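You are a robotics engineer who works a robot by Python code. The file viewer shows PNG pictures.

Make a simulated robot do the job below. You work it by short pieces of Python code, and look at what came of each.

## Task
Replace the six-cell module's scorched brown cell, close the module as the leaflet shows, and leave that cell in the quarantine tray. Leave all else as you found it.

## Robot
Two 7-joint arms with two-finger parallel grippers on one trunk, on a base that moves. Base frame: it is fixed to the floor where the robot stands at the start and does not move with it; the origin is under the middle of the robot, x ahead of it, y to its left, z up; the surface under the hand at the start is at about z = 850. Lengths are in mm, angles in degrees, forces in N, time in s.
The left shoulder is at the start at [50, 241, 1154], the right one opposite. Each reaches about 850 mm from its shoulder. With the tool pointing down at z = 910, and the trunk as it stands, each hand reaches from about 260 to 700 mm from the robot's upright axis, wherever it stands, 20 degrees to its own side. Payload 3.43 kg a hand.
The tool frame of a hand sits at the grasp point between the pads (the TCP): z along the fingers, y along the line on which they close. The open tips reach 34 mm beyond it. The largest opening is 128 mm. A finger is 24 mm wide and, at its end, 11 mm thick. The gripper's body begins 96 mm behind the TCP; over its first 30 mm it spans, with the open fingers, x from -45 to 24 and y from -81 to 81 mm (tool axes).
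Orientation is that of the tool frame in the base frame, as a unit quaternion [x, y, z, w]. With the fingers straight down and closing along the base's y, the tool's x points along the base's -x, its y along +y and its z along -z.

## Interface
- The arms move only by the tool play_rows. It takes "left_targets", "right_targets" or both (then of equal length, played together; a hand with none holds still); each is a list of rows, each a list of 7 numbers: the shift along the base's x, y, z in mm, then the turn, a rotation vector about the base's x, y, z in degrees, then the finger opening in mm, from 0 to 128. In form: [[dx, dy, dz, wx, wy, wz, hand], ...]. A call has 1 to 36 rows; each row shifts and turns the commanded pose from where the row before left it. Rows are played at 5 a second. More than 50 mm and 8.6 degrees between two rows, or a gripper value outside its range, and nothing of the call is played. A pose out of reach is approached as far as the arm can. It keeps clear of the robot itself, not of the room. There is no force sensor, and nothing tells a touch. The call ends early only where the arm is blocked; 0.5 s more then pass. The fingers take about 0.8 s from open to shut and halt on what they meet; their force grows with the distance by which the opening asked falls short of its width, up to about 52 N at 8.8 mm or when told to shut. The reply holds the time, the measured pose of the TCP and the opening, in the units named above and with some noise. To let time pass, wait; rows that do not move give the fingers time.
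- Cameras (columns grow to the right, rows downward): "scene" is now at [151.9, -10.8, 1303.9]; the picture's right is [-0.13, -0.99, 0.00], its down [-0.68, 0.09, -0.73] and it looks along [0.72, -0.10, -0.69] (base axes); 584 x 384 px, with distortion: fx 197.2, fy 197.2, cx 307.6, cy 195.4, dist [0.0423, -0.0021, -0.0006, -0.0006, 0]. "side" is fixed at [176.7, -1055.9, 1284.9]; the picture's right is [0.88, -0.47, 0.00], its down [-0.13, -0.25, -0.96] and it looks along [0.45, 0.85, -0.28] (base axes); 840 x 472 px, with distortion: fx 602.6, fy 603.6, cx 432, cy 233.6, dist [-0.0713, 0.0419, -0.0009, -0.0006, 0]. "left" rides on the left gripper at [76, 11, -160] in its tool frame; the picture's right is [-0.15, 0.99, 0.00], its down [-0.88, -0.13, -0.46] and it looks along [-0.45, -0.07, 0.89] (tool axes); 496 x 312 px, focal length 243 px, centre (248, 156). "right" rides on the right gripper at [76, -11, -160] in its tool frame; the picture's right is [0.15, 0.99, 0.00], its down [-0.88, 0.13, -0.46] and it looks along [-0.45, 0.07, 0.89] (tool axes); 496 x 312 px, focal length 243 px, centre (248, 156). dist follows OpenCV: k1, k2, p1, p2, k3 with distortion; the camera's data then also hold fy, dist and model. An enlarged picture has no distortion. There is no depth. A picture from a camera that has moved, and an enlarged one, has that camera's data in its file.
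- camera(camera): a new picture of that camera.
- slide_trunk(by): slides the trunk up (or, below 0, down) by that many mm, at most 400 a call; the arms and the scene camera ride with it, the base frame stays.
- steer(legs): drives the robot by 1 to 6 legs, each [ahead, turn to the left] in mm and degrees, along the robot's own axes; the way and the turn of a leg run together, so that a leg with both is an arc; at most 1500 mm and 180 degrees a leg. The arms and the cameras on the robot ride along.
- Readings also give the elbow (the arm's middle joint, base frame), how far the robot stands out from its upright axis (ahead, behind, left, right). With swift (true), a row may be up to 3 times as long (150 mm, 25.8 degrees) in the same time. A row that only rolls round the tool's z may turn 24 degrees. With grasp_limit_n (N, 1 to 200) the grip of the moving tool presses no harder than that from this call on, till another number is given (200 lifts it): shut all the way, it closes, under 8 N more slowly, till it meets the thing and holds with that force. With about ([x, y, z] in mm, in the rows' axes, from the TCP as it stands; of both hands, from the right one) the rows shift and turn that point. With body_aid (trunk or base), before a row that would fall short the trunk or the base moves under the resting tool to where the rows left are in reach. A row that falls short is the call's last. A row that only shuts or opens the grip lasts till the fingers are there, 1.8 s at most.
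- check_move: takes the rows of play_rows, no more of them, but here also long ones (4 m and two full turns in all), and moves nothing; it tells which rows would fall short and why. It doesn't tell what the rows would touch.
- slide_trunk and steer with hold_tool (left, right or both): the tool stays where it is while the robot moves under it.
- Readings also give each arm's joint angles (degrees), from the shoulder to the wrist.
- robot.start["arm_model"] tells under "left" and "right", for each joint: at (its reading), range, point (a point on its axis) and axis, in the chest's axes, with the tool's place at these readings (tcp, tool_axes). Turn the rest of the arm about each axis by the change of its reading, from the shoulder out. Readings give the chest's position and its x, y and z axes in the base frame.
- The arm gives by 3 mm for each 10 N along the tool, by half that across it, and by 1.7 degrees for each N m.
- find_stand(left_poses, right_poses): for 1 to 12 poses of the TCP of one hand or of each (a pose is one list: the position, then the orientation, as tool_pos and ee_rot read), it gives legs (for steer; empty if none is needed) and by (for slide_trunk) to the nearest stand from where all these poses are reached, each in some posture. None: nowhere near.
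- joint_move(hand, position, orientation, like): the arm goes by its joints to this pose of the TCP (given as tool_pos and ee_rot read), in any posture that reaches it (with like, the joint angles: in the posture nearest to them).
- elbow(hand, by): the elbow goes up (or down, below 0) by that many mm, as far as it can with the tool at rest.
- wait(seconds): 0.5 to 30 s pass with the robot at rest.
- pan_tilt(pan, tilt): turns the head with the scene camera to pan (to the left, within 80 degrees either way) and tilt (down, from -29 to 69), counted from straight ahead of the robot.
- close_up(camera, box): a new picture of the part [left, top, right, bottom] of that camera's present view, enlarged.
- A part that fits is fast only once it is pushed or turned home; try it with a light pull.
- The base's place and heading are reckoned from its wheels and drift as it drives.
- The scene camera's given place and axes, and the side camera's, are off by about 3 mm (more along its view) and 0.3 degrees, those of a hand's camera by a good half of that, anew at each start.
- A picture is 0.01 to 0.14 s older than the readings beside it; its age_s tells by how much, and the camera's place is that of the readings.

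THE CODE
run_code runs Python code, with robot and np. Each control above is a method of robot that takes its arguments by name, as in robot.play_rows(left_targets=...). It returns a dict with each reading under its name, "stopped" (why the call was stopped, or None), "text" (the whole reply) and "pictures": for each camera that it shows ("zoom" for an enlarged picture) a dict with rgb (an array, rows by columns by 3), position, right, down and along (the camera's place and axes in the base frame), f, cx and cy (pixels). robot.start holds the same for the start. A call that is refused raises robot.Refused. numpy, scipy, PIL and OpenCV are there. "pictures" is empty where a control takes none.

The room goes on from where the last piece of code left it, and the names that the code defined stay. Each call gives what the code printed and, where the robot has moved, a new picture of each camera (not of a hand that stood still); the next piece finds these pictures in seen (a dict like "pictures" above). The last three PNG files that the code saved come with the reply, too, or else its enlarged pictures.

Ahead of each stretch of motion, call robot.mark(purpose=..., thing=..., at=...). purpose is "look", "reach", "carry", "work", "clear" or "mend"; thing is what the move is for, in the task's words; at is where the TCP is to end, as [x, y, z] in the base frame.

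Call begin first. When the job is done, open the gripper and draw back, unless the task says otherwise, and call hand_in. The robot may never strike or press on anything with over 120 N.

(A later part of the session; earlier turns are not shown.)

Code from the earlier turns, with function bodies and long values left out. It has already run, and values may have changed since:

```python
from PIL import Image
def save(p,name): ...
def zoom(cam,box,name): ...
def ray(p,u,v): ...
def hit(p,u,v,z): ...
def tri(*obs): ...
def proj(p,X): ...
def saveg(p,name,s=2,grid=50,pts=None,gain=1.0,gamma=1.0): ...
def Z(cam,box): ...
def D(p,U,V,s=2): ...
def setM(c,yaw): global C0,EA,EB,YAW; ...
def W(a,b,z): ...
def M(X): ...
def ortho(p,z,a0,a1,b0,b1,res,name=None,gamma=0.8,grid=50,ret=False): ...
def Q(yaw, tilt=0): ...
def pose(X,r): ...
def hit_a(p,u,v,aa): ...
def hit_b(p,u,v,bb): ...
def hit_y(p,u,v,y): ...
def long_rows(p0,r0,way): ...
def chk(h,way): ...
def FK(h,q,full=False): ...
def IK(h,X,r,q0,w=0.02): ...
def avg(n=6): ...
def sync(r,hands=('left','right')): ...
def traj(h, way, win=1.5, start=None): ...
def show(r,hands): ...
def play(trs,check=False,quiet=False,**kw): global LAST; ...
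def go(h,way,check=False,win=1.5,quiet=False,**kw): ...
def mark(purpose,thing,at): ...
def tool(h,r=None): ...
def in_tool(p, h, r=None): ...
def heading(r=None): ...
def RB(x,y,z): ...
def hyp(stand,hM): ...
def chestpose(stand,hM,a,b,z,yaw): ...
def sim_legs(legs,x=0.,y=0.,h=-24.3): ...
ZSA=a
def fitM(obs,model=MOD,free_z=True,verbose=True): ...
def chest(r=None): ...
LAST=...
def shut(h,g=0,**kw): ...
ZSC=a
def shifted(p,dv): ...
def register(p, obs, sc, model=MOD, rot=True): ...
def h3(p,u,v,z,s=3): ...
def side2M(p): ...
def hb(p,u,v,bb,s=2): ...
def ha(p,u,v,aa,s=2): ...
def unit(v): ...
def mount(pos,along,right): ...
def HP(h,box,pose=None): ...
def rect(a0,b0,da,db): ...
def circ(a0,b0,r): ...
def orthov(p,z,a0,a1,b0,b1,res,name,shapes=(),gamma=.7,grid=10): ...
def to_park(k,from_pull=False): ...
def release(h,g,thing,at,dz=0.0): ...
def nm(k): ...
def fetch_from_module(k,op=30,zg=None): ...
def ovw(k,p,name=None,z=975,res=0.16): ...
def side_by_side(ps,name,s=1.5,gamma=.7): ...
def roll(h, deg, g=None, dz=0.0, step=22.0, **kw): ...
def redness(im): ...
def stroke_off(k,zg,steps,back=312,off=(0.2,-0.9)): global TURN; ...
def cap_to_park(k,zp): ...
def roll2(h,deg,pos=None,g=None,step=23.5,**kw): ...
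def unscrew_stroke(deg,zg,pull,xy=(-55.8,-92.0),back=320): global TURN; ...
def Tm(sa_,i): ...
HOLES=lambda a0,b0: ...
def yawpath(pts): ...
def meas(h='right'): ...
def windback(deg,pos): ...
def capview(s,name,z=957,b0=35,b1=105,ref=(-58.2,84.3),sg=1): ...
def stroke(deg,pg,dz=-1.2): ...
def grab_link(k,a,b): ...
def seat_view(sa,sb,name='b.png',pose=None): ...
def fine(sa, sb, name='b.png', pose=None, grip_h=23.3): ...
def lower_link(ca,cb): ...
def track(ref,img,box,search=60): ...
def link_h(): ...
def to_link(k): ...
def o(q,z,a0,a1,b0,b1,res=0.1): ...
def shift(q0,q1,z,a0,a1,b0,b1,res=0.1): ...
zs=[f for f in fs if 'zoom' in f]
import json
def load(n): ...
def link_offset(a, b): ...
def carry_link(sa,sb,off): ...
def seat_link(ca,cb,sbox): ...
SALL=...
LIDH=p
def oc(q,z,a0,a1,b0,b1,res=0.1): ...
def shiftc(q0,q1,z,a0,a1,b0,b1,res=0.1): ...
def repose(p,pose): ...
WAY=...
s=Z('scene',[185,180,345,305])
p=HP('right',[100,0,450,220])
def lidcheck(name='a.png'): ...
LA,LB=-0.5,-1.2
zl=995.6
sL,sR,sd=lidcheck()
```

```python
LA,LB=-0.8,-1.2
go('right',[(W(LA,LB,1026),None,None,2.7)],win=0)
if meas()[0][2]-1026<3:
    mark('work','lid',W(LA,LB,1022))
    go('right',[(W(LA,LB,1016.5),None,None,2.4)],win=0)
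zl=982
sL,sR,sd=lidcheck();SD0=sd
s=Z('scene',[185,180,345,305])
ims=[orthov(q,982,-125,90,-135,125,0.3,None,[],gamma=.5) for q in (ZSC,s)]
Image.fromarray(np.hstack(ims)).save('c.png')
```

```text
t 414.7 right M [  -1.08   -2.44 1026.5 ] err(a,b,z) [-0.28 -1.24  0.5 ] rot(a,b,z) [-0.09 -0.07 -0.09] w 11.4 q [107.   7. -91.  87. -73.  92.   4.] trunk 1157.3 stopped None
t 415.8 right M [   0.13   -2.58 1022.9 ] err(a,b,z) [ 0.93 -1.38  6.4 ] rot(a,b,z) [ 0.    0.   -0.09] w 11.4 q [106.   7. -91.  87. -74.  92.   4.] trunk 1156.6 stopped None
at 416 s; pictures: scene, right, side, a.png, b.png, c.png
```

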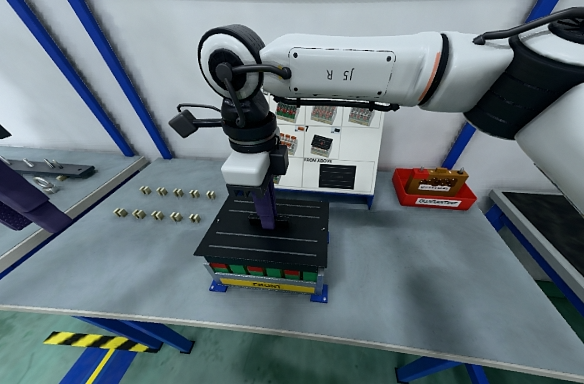

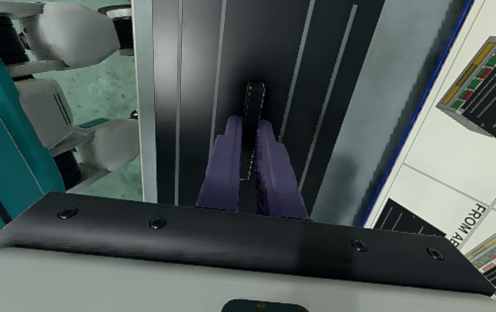

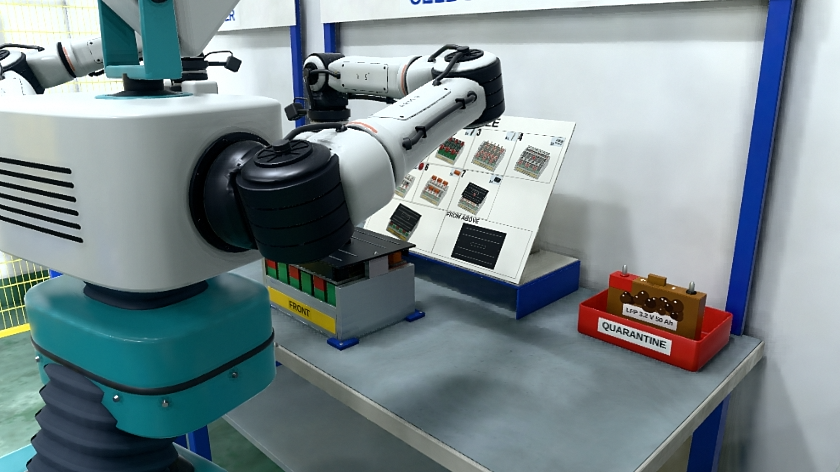

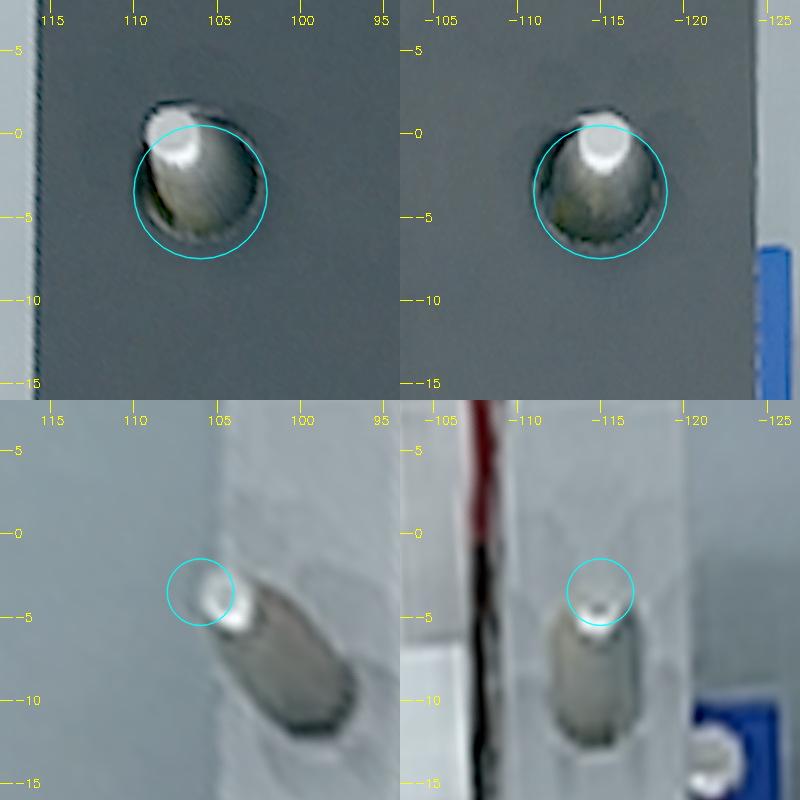

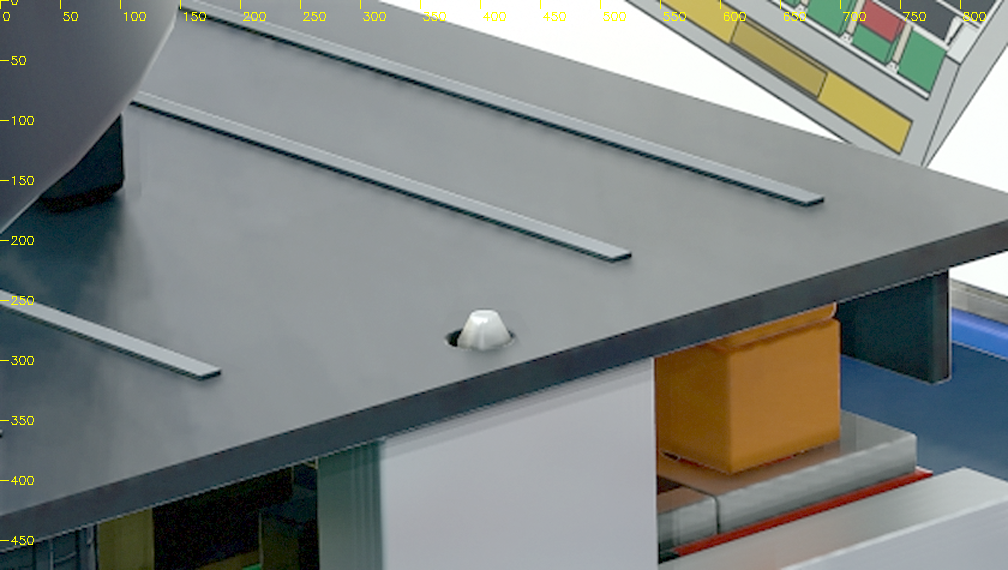

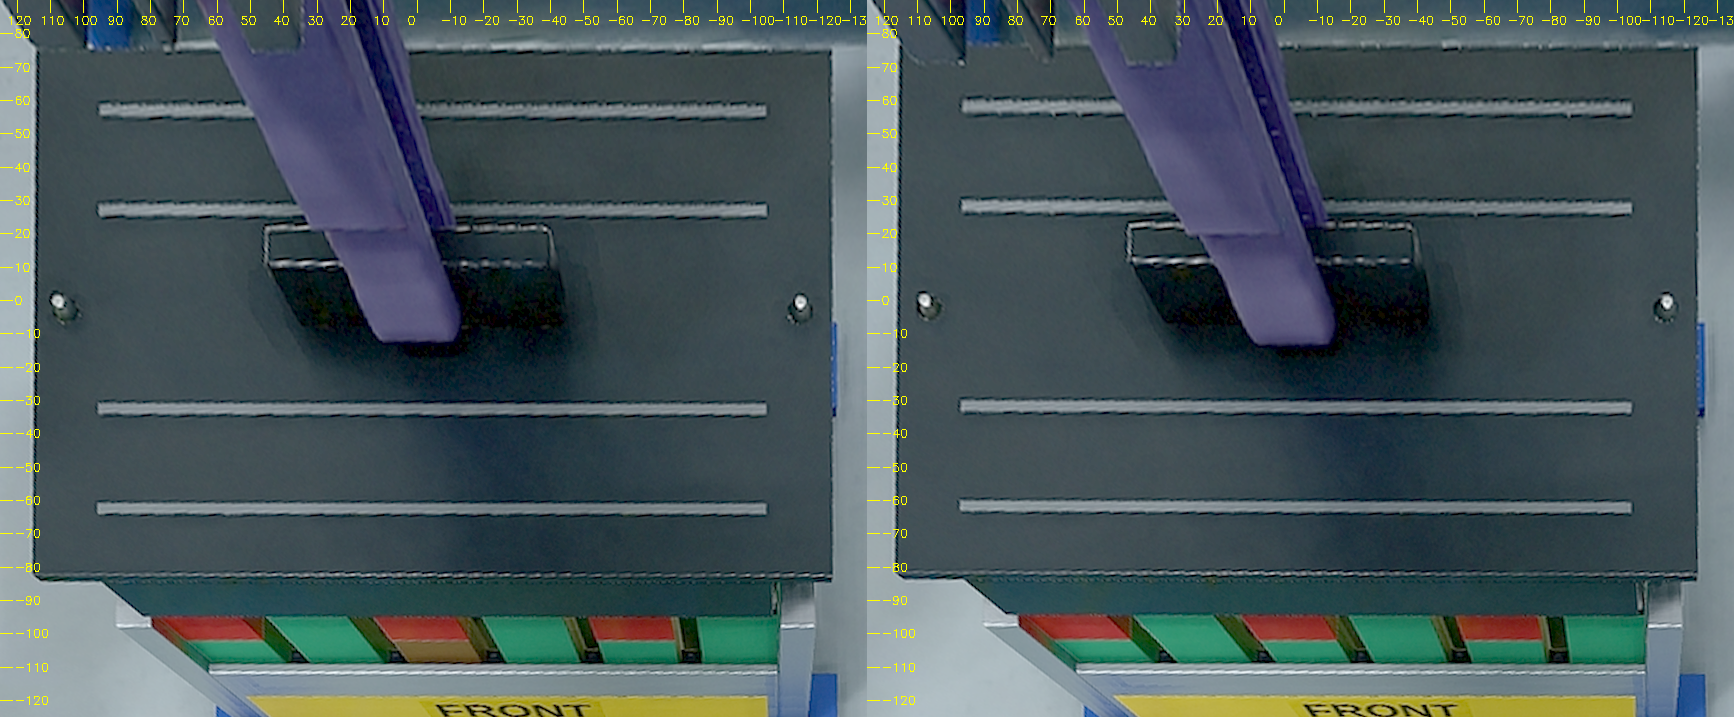

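```python
LREG={'foot L':(855,-88,-66,92,124),'foot R':(855,-90,-66,-136,-105),'wall FR':(945,-90,-76,-122,-108),'wall FL':(945,-90,-76,96,112),
 'stripe FL':(982,-68,-57,86,102),'stripe FR':(982,-68,-57,-111,-95),'stripe RL':(982,51,63,86,102),'stripe RR':(982,51,63,-111,-95)}
def lidshift(ref=None):
    s=Z('scene',[185,180,345,305])
    print('; '.join('%s %s'%(k,shift(ref or ZSC,s,*v)) for k,v in LREG.items()));return s
s=lidshift();s=lidshift(ZSA)
for f in zs[:40]:
    n=f[:-4];d=json.load(open('pics/%s.json'%n))
    if d['position'][1]<-1000:
        q=load(n);print(n,round(d['f']),proj(q,[W(0,-110,985)]).round())
```

```text
foot L [ 0.21 -0.05  0.96]; foot R [-0.09  0.    0.97]; wall FR [0.12 0.03 0.94]; wall FL [0.34 0.18 0.96]; stripe FL [0.72 1.29 0.98]; stripe FR [0.39 0.6  0.99]; stripe RL [1.11 1.24 0.96]; stripe RR [0.84 0.54 0.96]
foot L [ 0.36 -0.02  0.97]; foot R [ 0.07 -0.03  0.97]; wall FR [0.23 0.04 0.93]; wall FL [0.41 0.11 0.97]; stripe FL [0.81 1.3  0.99]; stripe FR [0.5  0.6  0.99]; stripe RL [1.33 1.13 0.98]; stripe RR [1.11 0.47 0.96]
002_zoom 1497 [[191. 383.]]
004_zoom 1669 [[542. 176.]]
005_zoom 5483 [[ -52. 1232.]]
006_zoom 4510 [[-570.  985.]]
007_zoom 5016 [[ 63. 818.]]
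013_zoom 5707 [[688. 647.]]
018_zoom 1893 [[558. 152.]]
026_zoom 1148 [[757.  44.]]
032_zoom 6765 [[-838. 1386.]]
033_zoom 6453 [[-1211.  1259.]]
034_zoom 5313 [[515. 111.]]
036_zoom 6343 [[697. 719.]]
037_zoom 2228 [[-657.   -7.]]
038_zoom 1230 [[376. 522.]]
061_zoom 3169 [[517. 597.]]
068_zoom 3172 [[517. 544.]]
at 416 s; pictures: 707_zoom.png, 708_zoom.png
```

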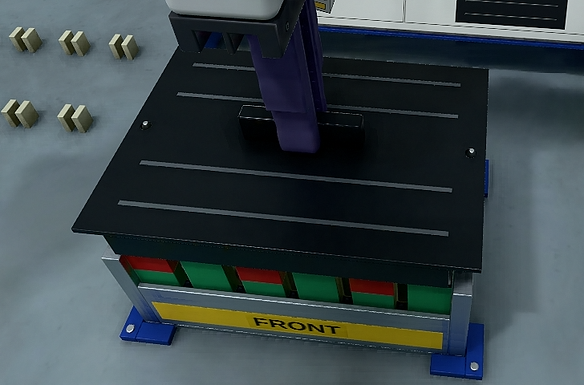

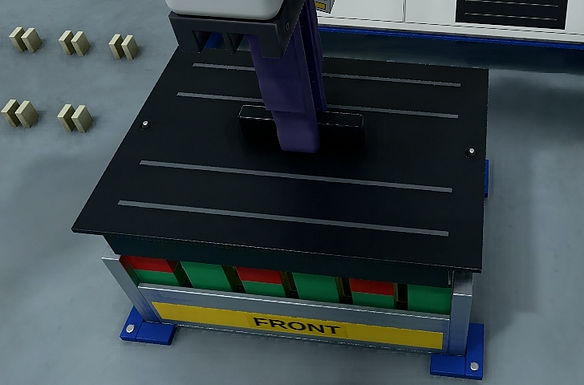

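```python
LA,LB=-0.6,-2.8
go('right',[(W(LA,LB,1015),None,None,3),(W(LA,LB,1010.5),None,None,2.3)],win=0)
s=lidshift()
sd=Z('side',[360,230,395,270]);side_by_side([SD0,sd],'b.png',1.0,.5)
print(track(SD0,sd,(440,150,540,230),30))
```

```text
t 416.8 right M [  -0.29   -2.57 1022.2 ] err(a,b,z) [ 0.31  0.23 11.7 ] rot(a,b,z) [ 0.05 -0.25 -0.09] w 11.4 q [106.   7. -91.  87. -74.  92.   4.] trunk 1156.5 stopped None
foot L [ 0.21 -0.05  0.97]; foot R [-0.08  0.01  0.96]; wall FR [0.04 0.08 0.93]; wall FL [0.29 0.15 0.97]; stripe FL [0.32 0.05 0.98]; stripe FR [-0.02  0.12  0.99]; stripe RL [0.32 0.16 0.93]; stripe RR [0.   0.02 0.96]
(array([4.29, 7.95]), np.float32(0.98301405))
at 417 s; pictures: scene, side, b.png
```

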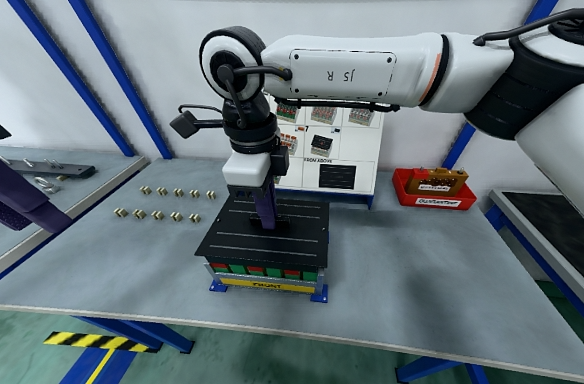

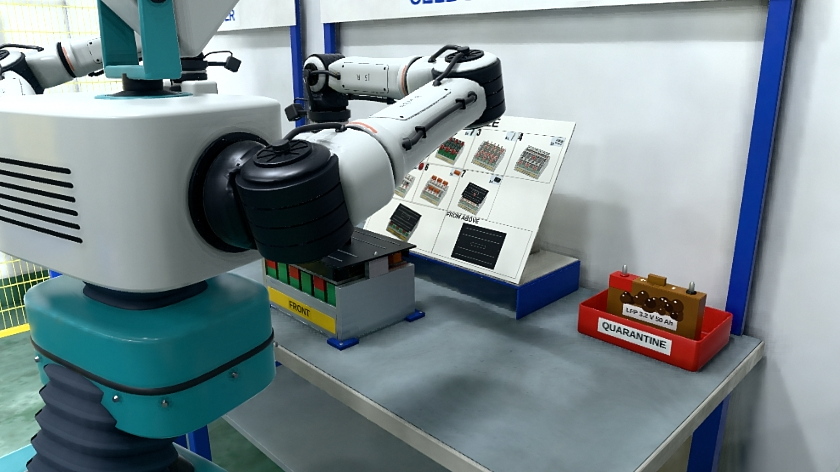

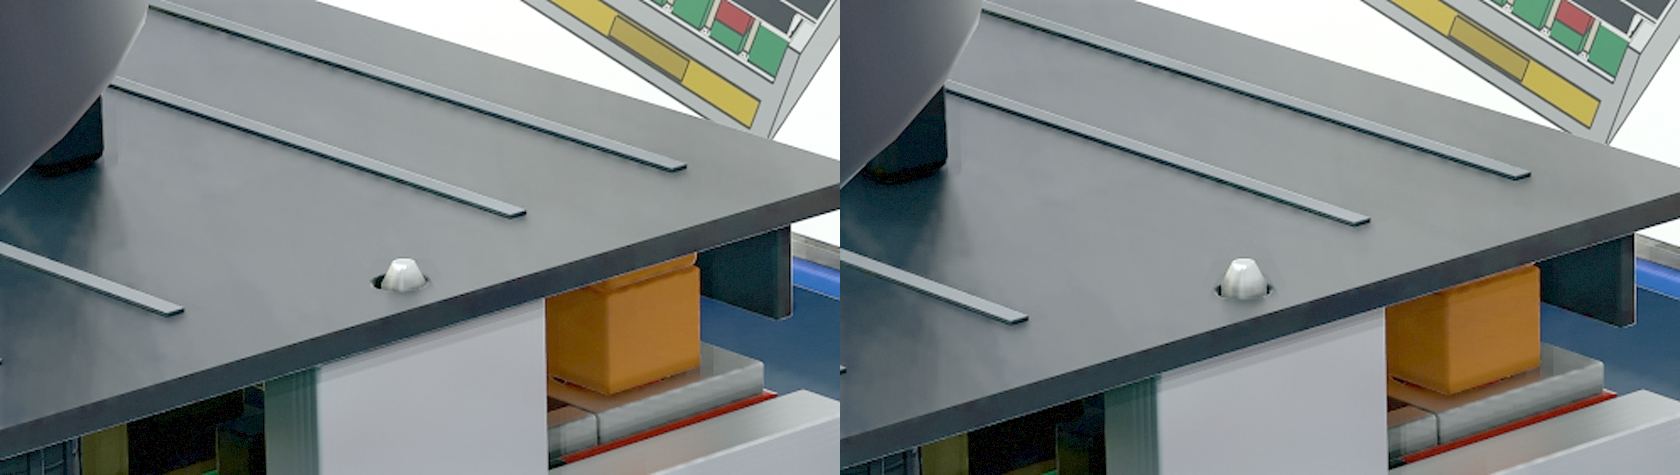

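```python
SD1=sd
go('right',[(W(-0.5,-2.7,1021),None,None,5.3),(W(-0.5,-2.7,1024.6),None,None,1.3)],win=0)
sd=Z('side',[360,230,395,270]);print(track(SD1,sd,(440,150,540,230),30))
s=lidshift();side_by_side([SD1,sd],'b.png',1.0,.5)
```

```text
t 417.9 right M [  -0.29   -2.57 1022.2 ] err(a,b,z) [ 0.21  0.13 -2.4 ] rot(a,b,z) [ 0.05 -0.25 -0.09] w 11.4 q [106.   7. -91.  87. -74.  92.   4.] trunk 1156.0 stopped None
(array([ 0.19, -0.09]), np.float32(0.9952624))
foot L [ 0.13 -0.03  0.96]; foot R [-0.07  0.11  0.98]; wall FR [0.11 0.11 0.93]; wall FL [0.34 0.2  0.97]; stripe FL [0.33 0.1  0.98]; stripe FR [0.03 0.14 0.98]; stripe RL [0.23 0.22 0.92]; stripe RR [ 0.07 -0.06  0.98]
at 418 s; pictures: scene, side, b.png
```

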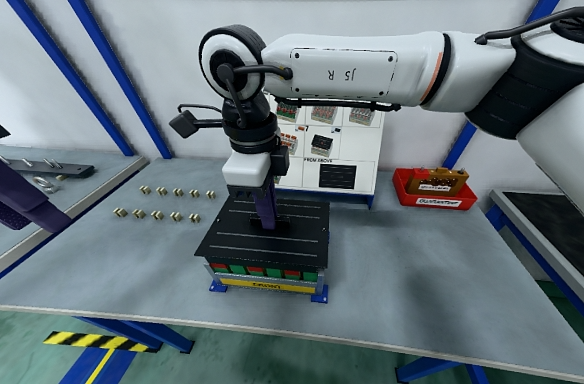

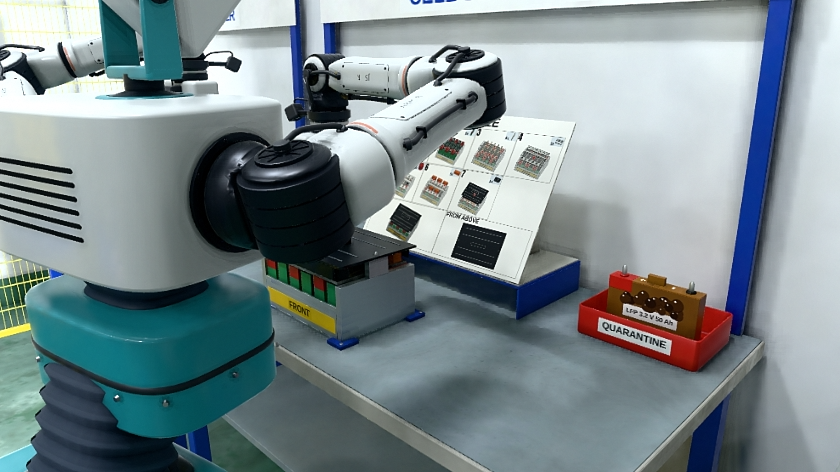

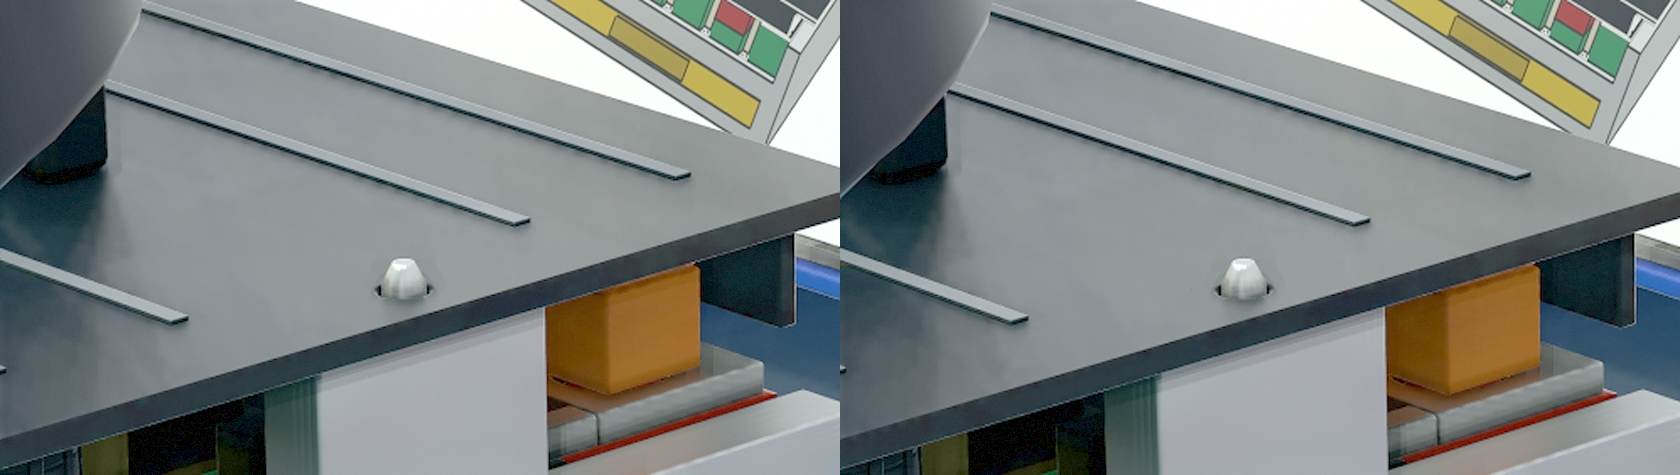

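```python
END=W(-90,-150,1130)
release('right',40,'lid',END,dz=-1.5)
go('right',[(W(-0.5,-2.7,1060),None,None,14),(W(-25,-45,1105),None,60,30),(END,None,None,35)])
s=lidshift();saveg(s,'a.png',gamma=.6)
sd=Z('side',[240,180,760,420]);saveg(sd,'b.png',s=1.6,gamma=.8,grid=0)
t=Z('scene',[380,150,490,225]);saveg(t,'c.png',s=1.6,grid=0)
print(LAST['left_width'],LAST['right_width'],M(np.array(LAST['left_tool_pos'])))
```

```text
t 421.8 right M [ -90.89 -152.63 1128.9 ] err(a,b,z) [-0.89 -2.63 -1.1 ] rot(a,b,z) [ 0.14 -0.18  0.07] w 60.1 q [120.  31. -79. 117. -54. 101.  15.] trunk 1155.8 stopped None
foot L [ 0.21 -0.07  0.96]; foot R [-0.05  0.02  0.97]; wall FR [0.16 0.11 0.91]; wall FL [0.36 0.1  0.98]; stripe FL [0.42 0.11 0.98]; stripe FR [0.13 0.05 0.98]; stripe RL [0.37 0.01 0.97]; stripe RR [ 0.07 -0.12  0.96]
39.5 60.1 [ -98.79  290.41 1101.9 ]
at 422 s; pictures: scene, right, side, a.png, b.png, c.png
```

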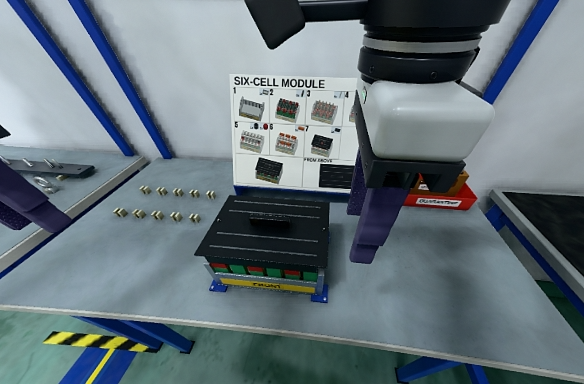

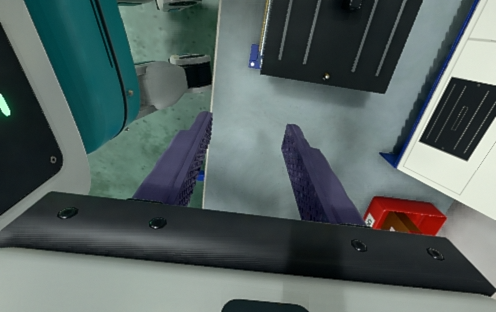

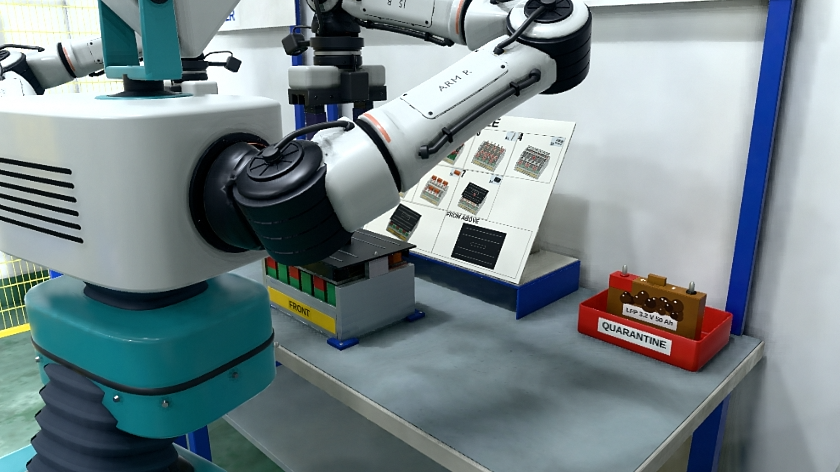

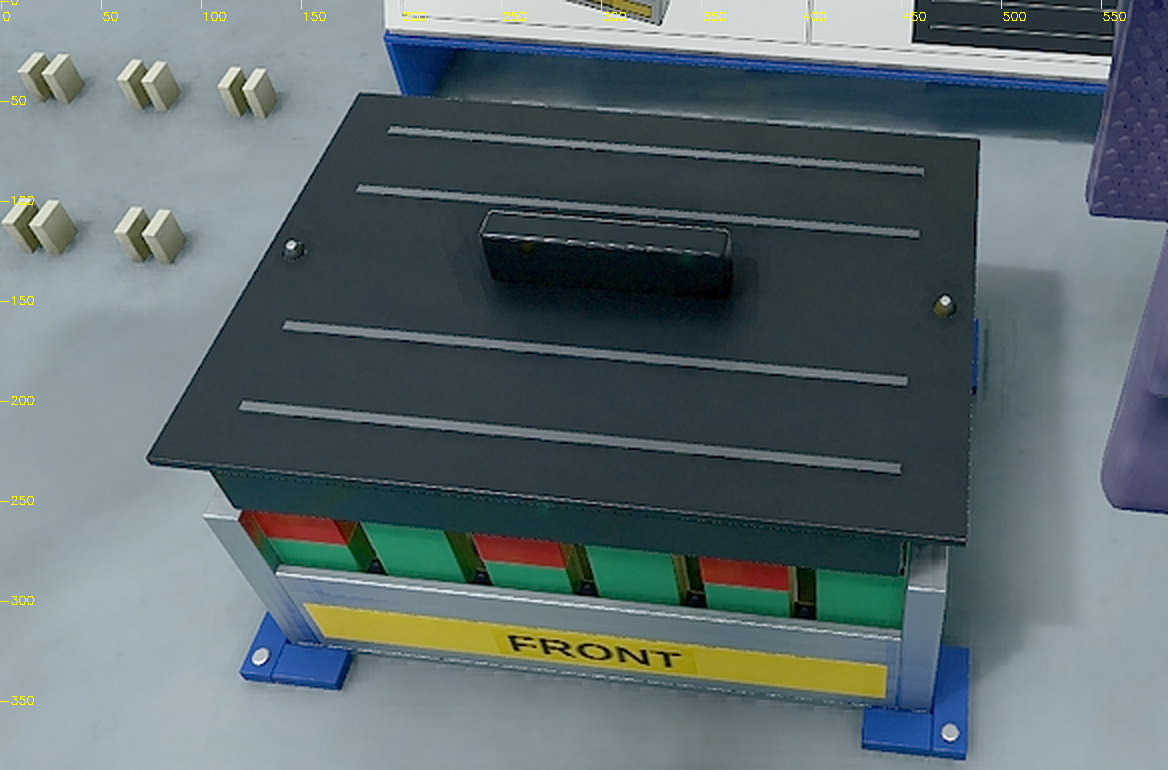

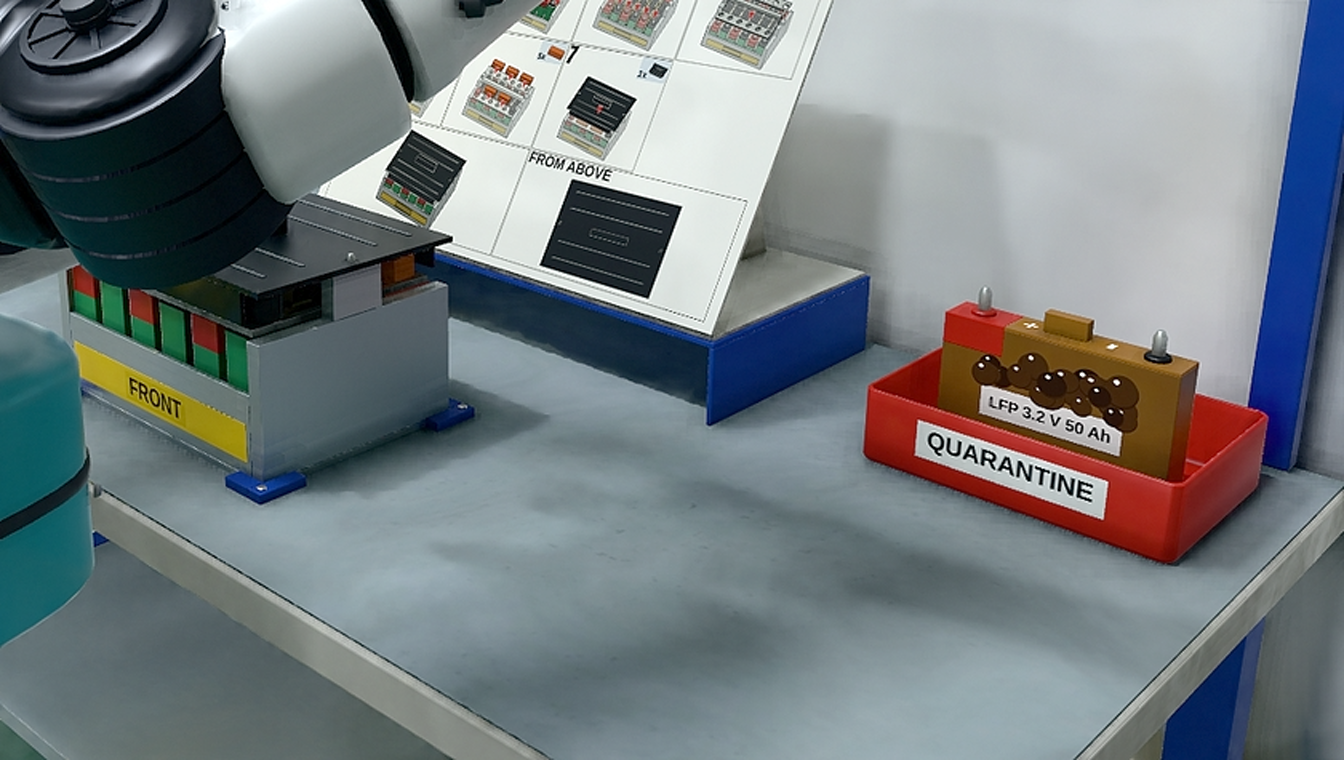

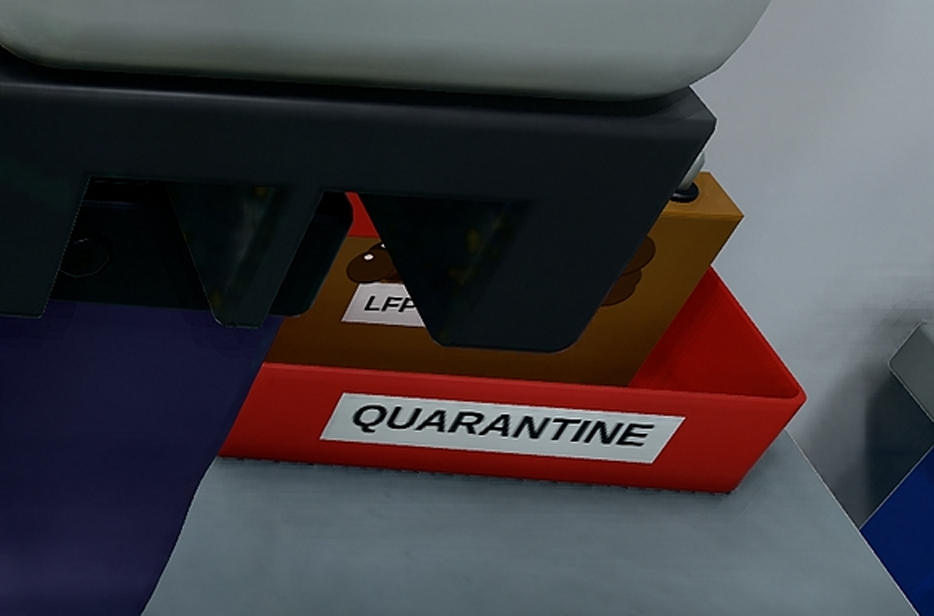

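Request:
hand_in()

```text
Handed in.
```

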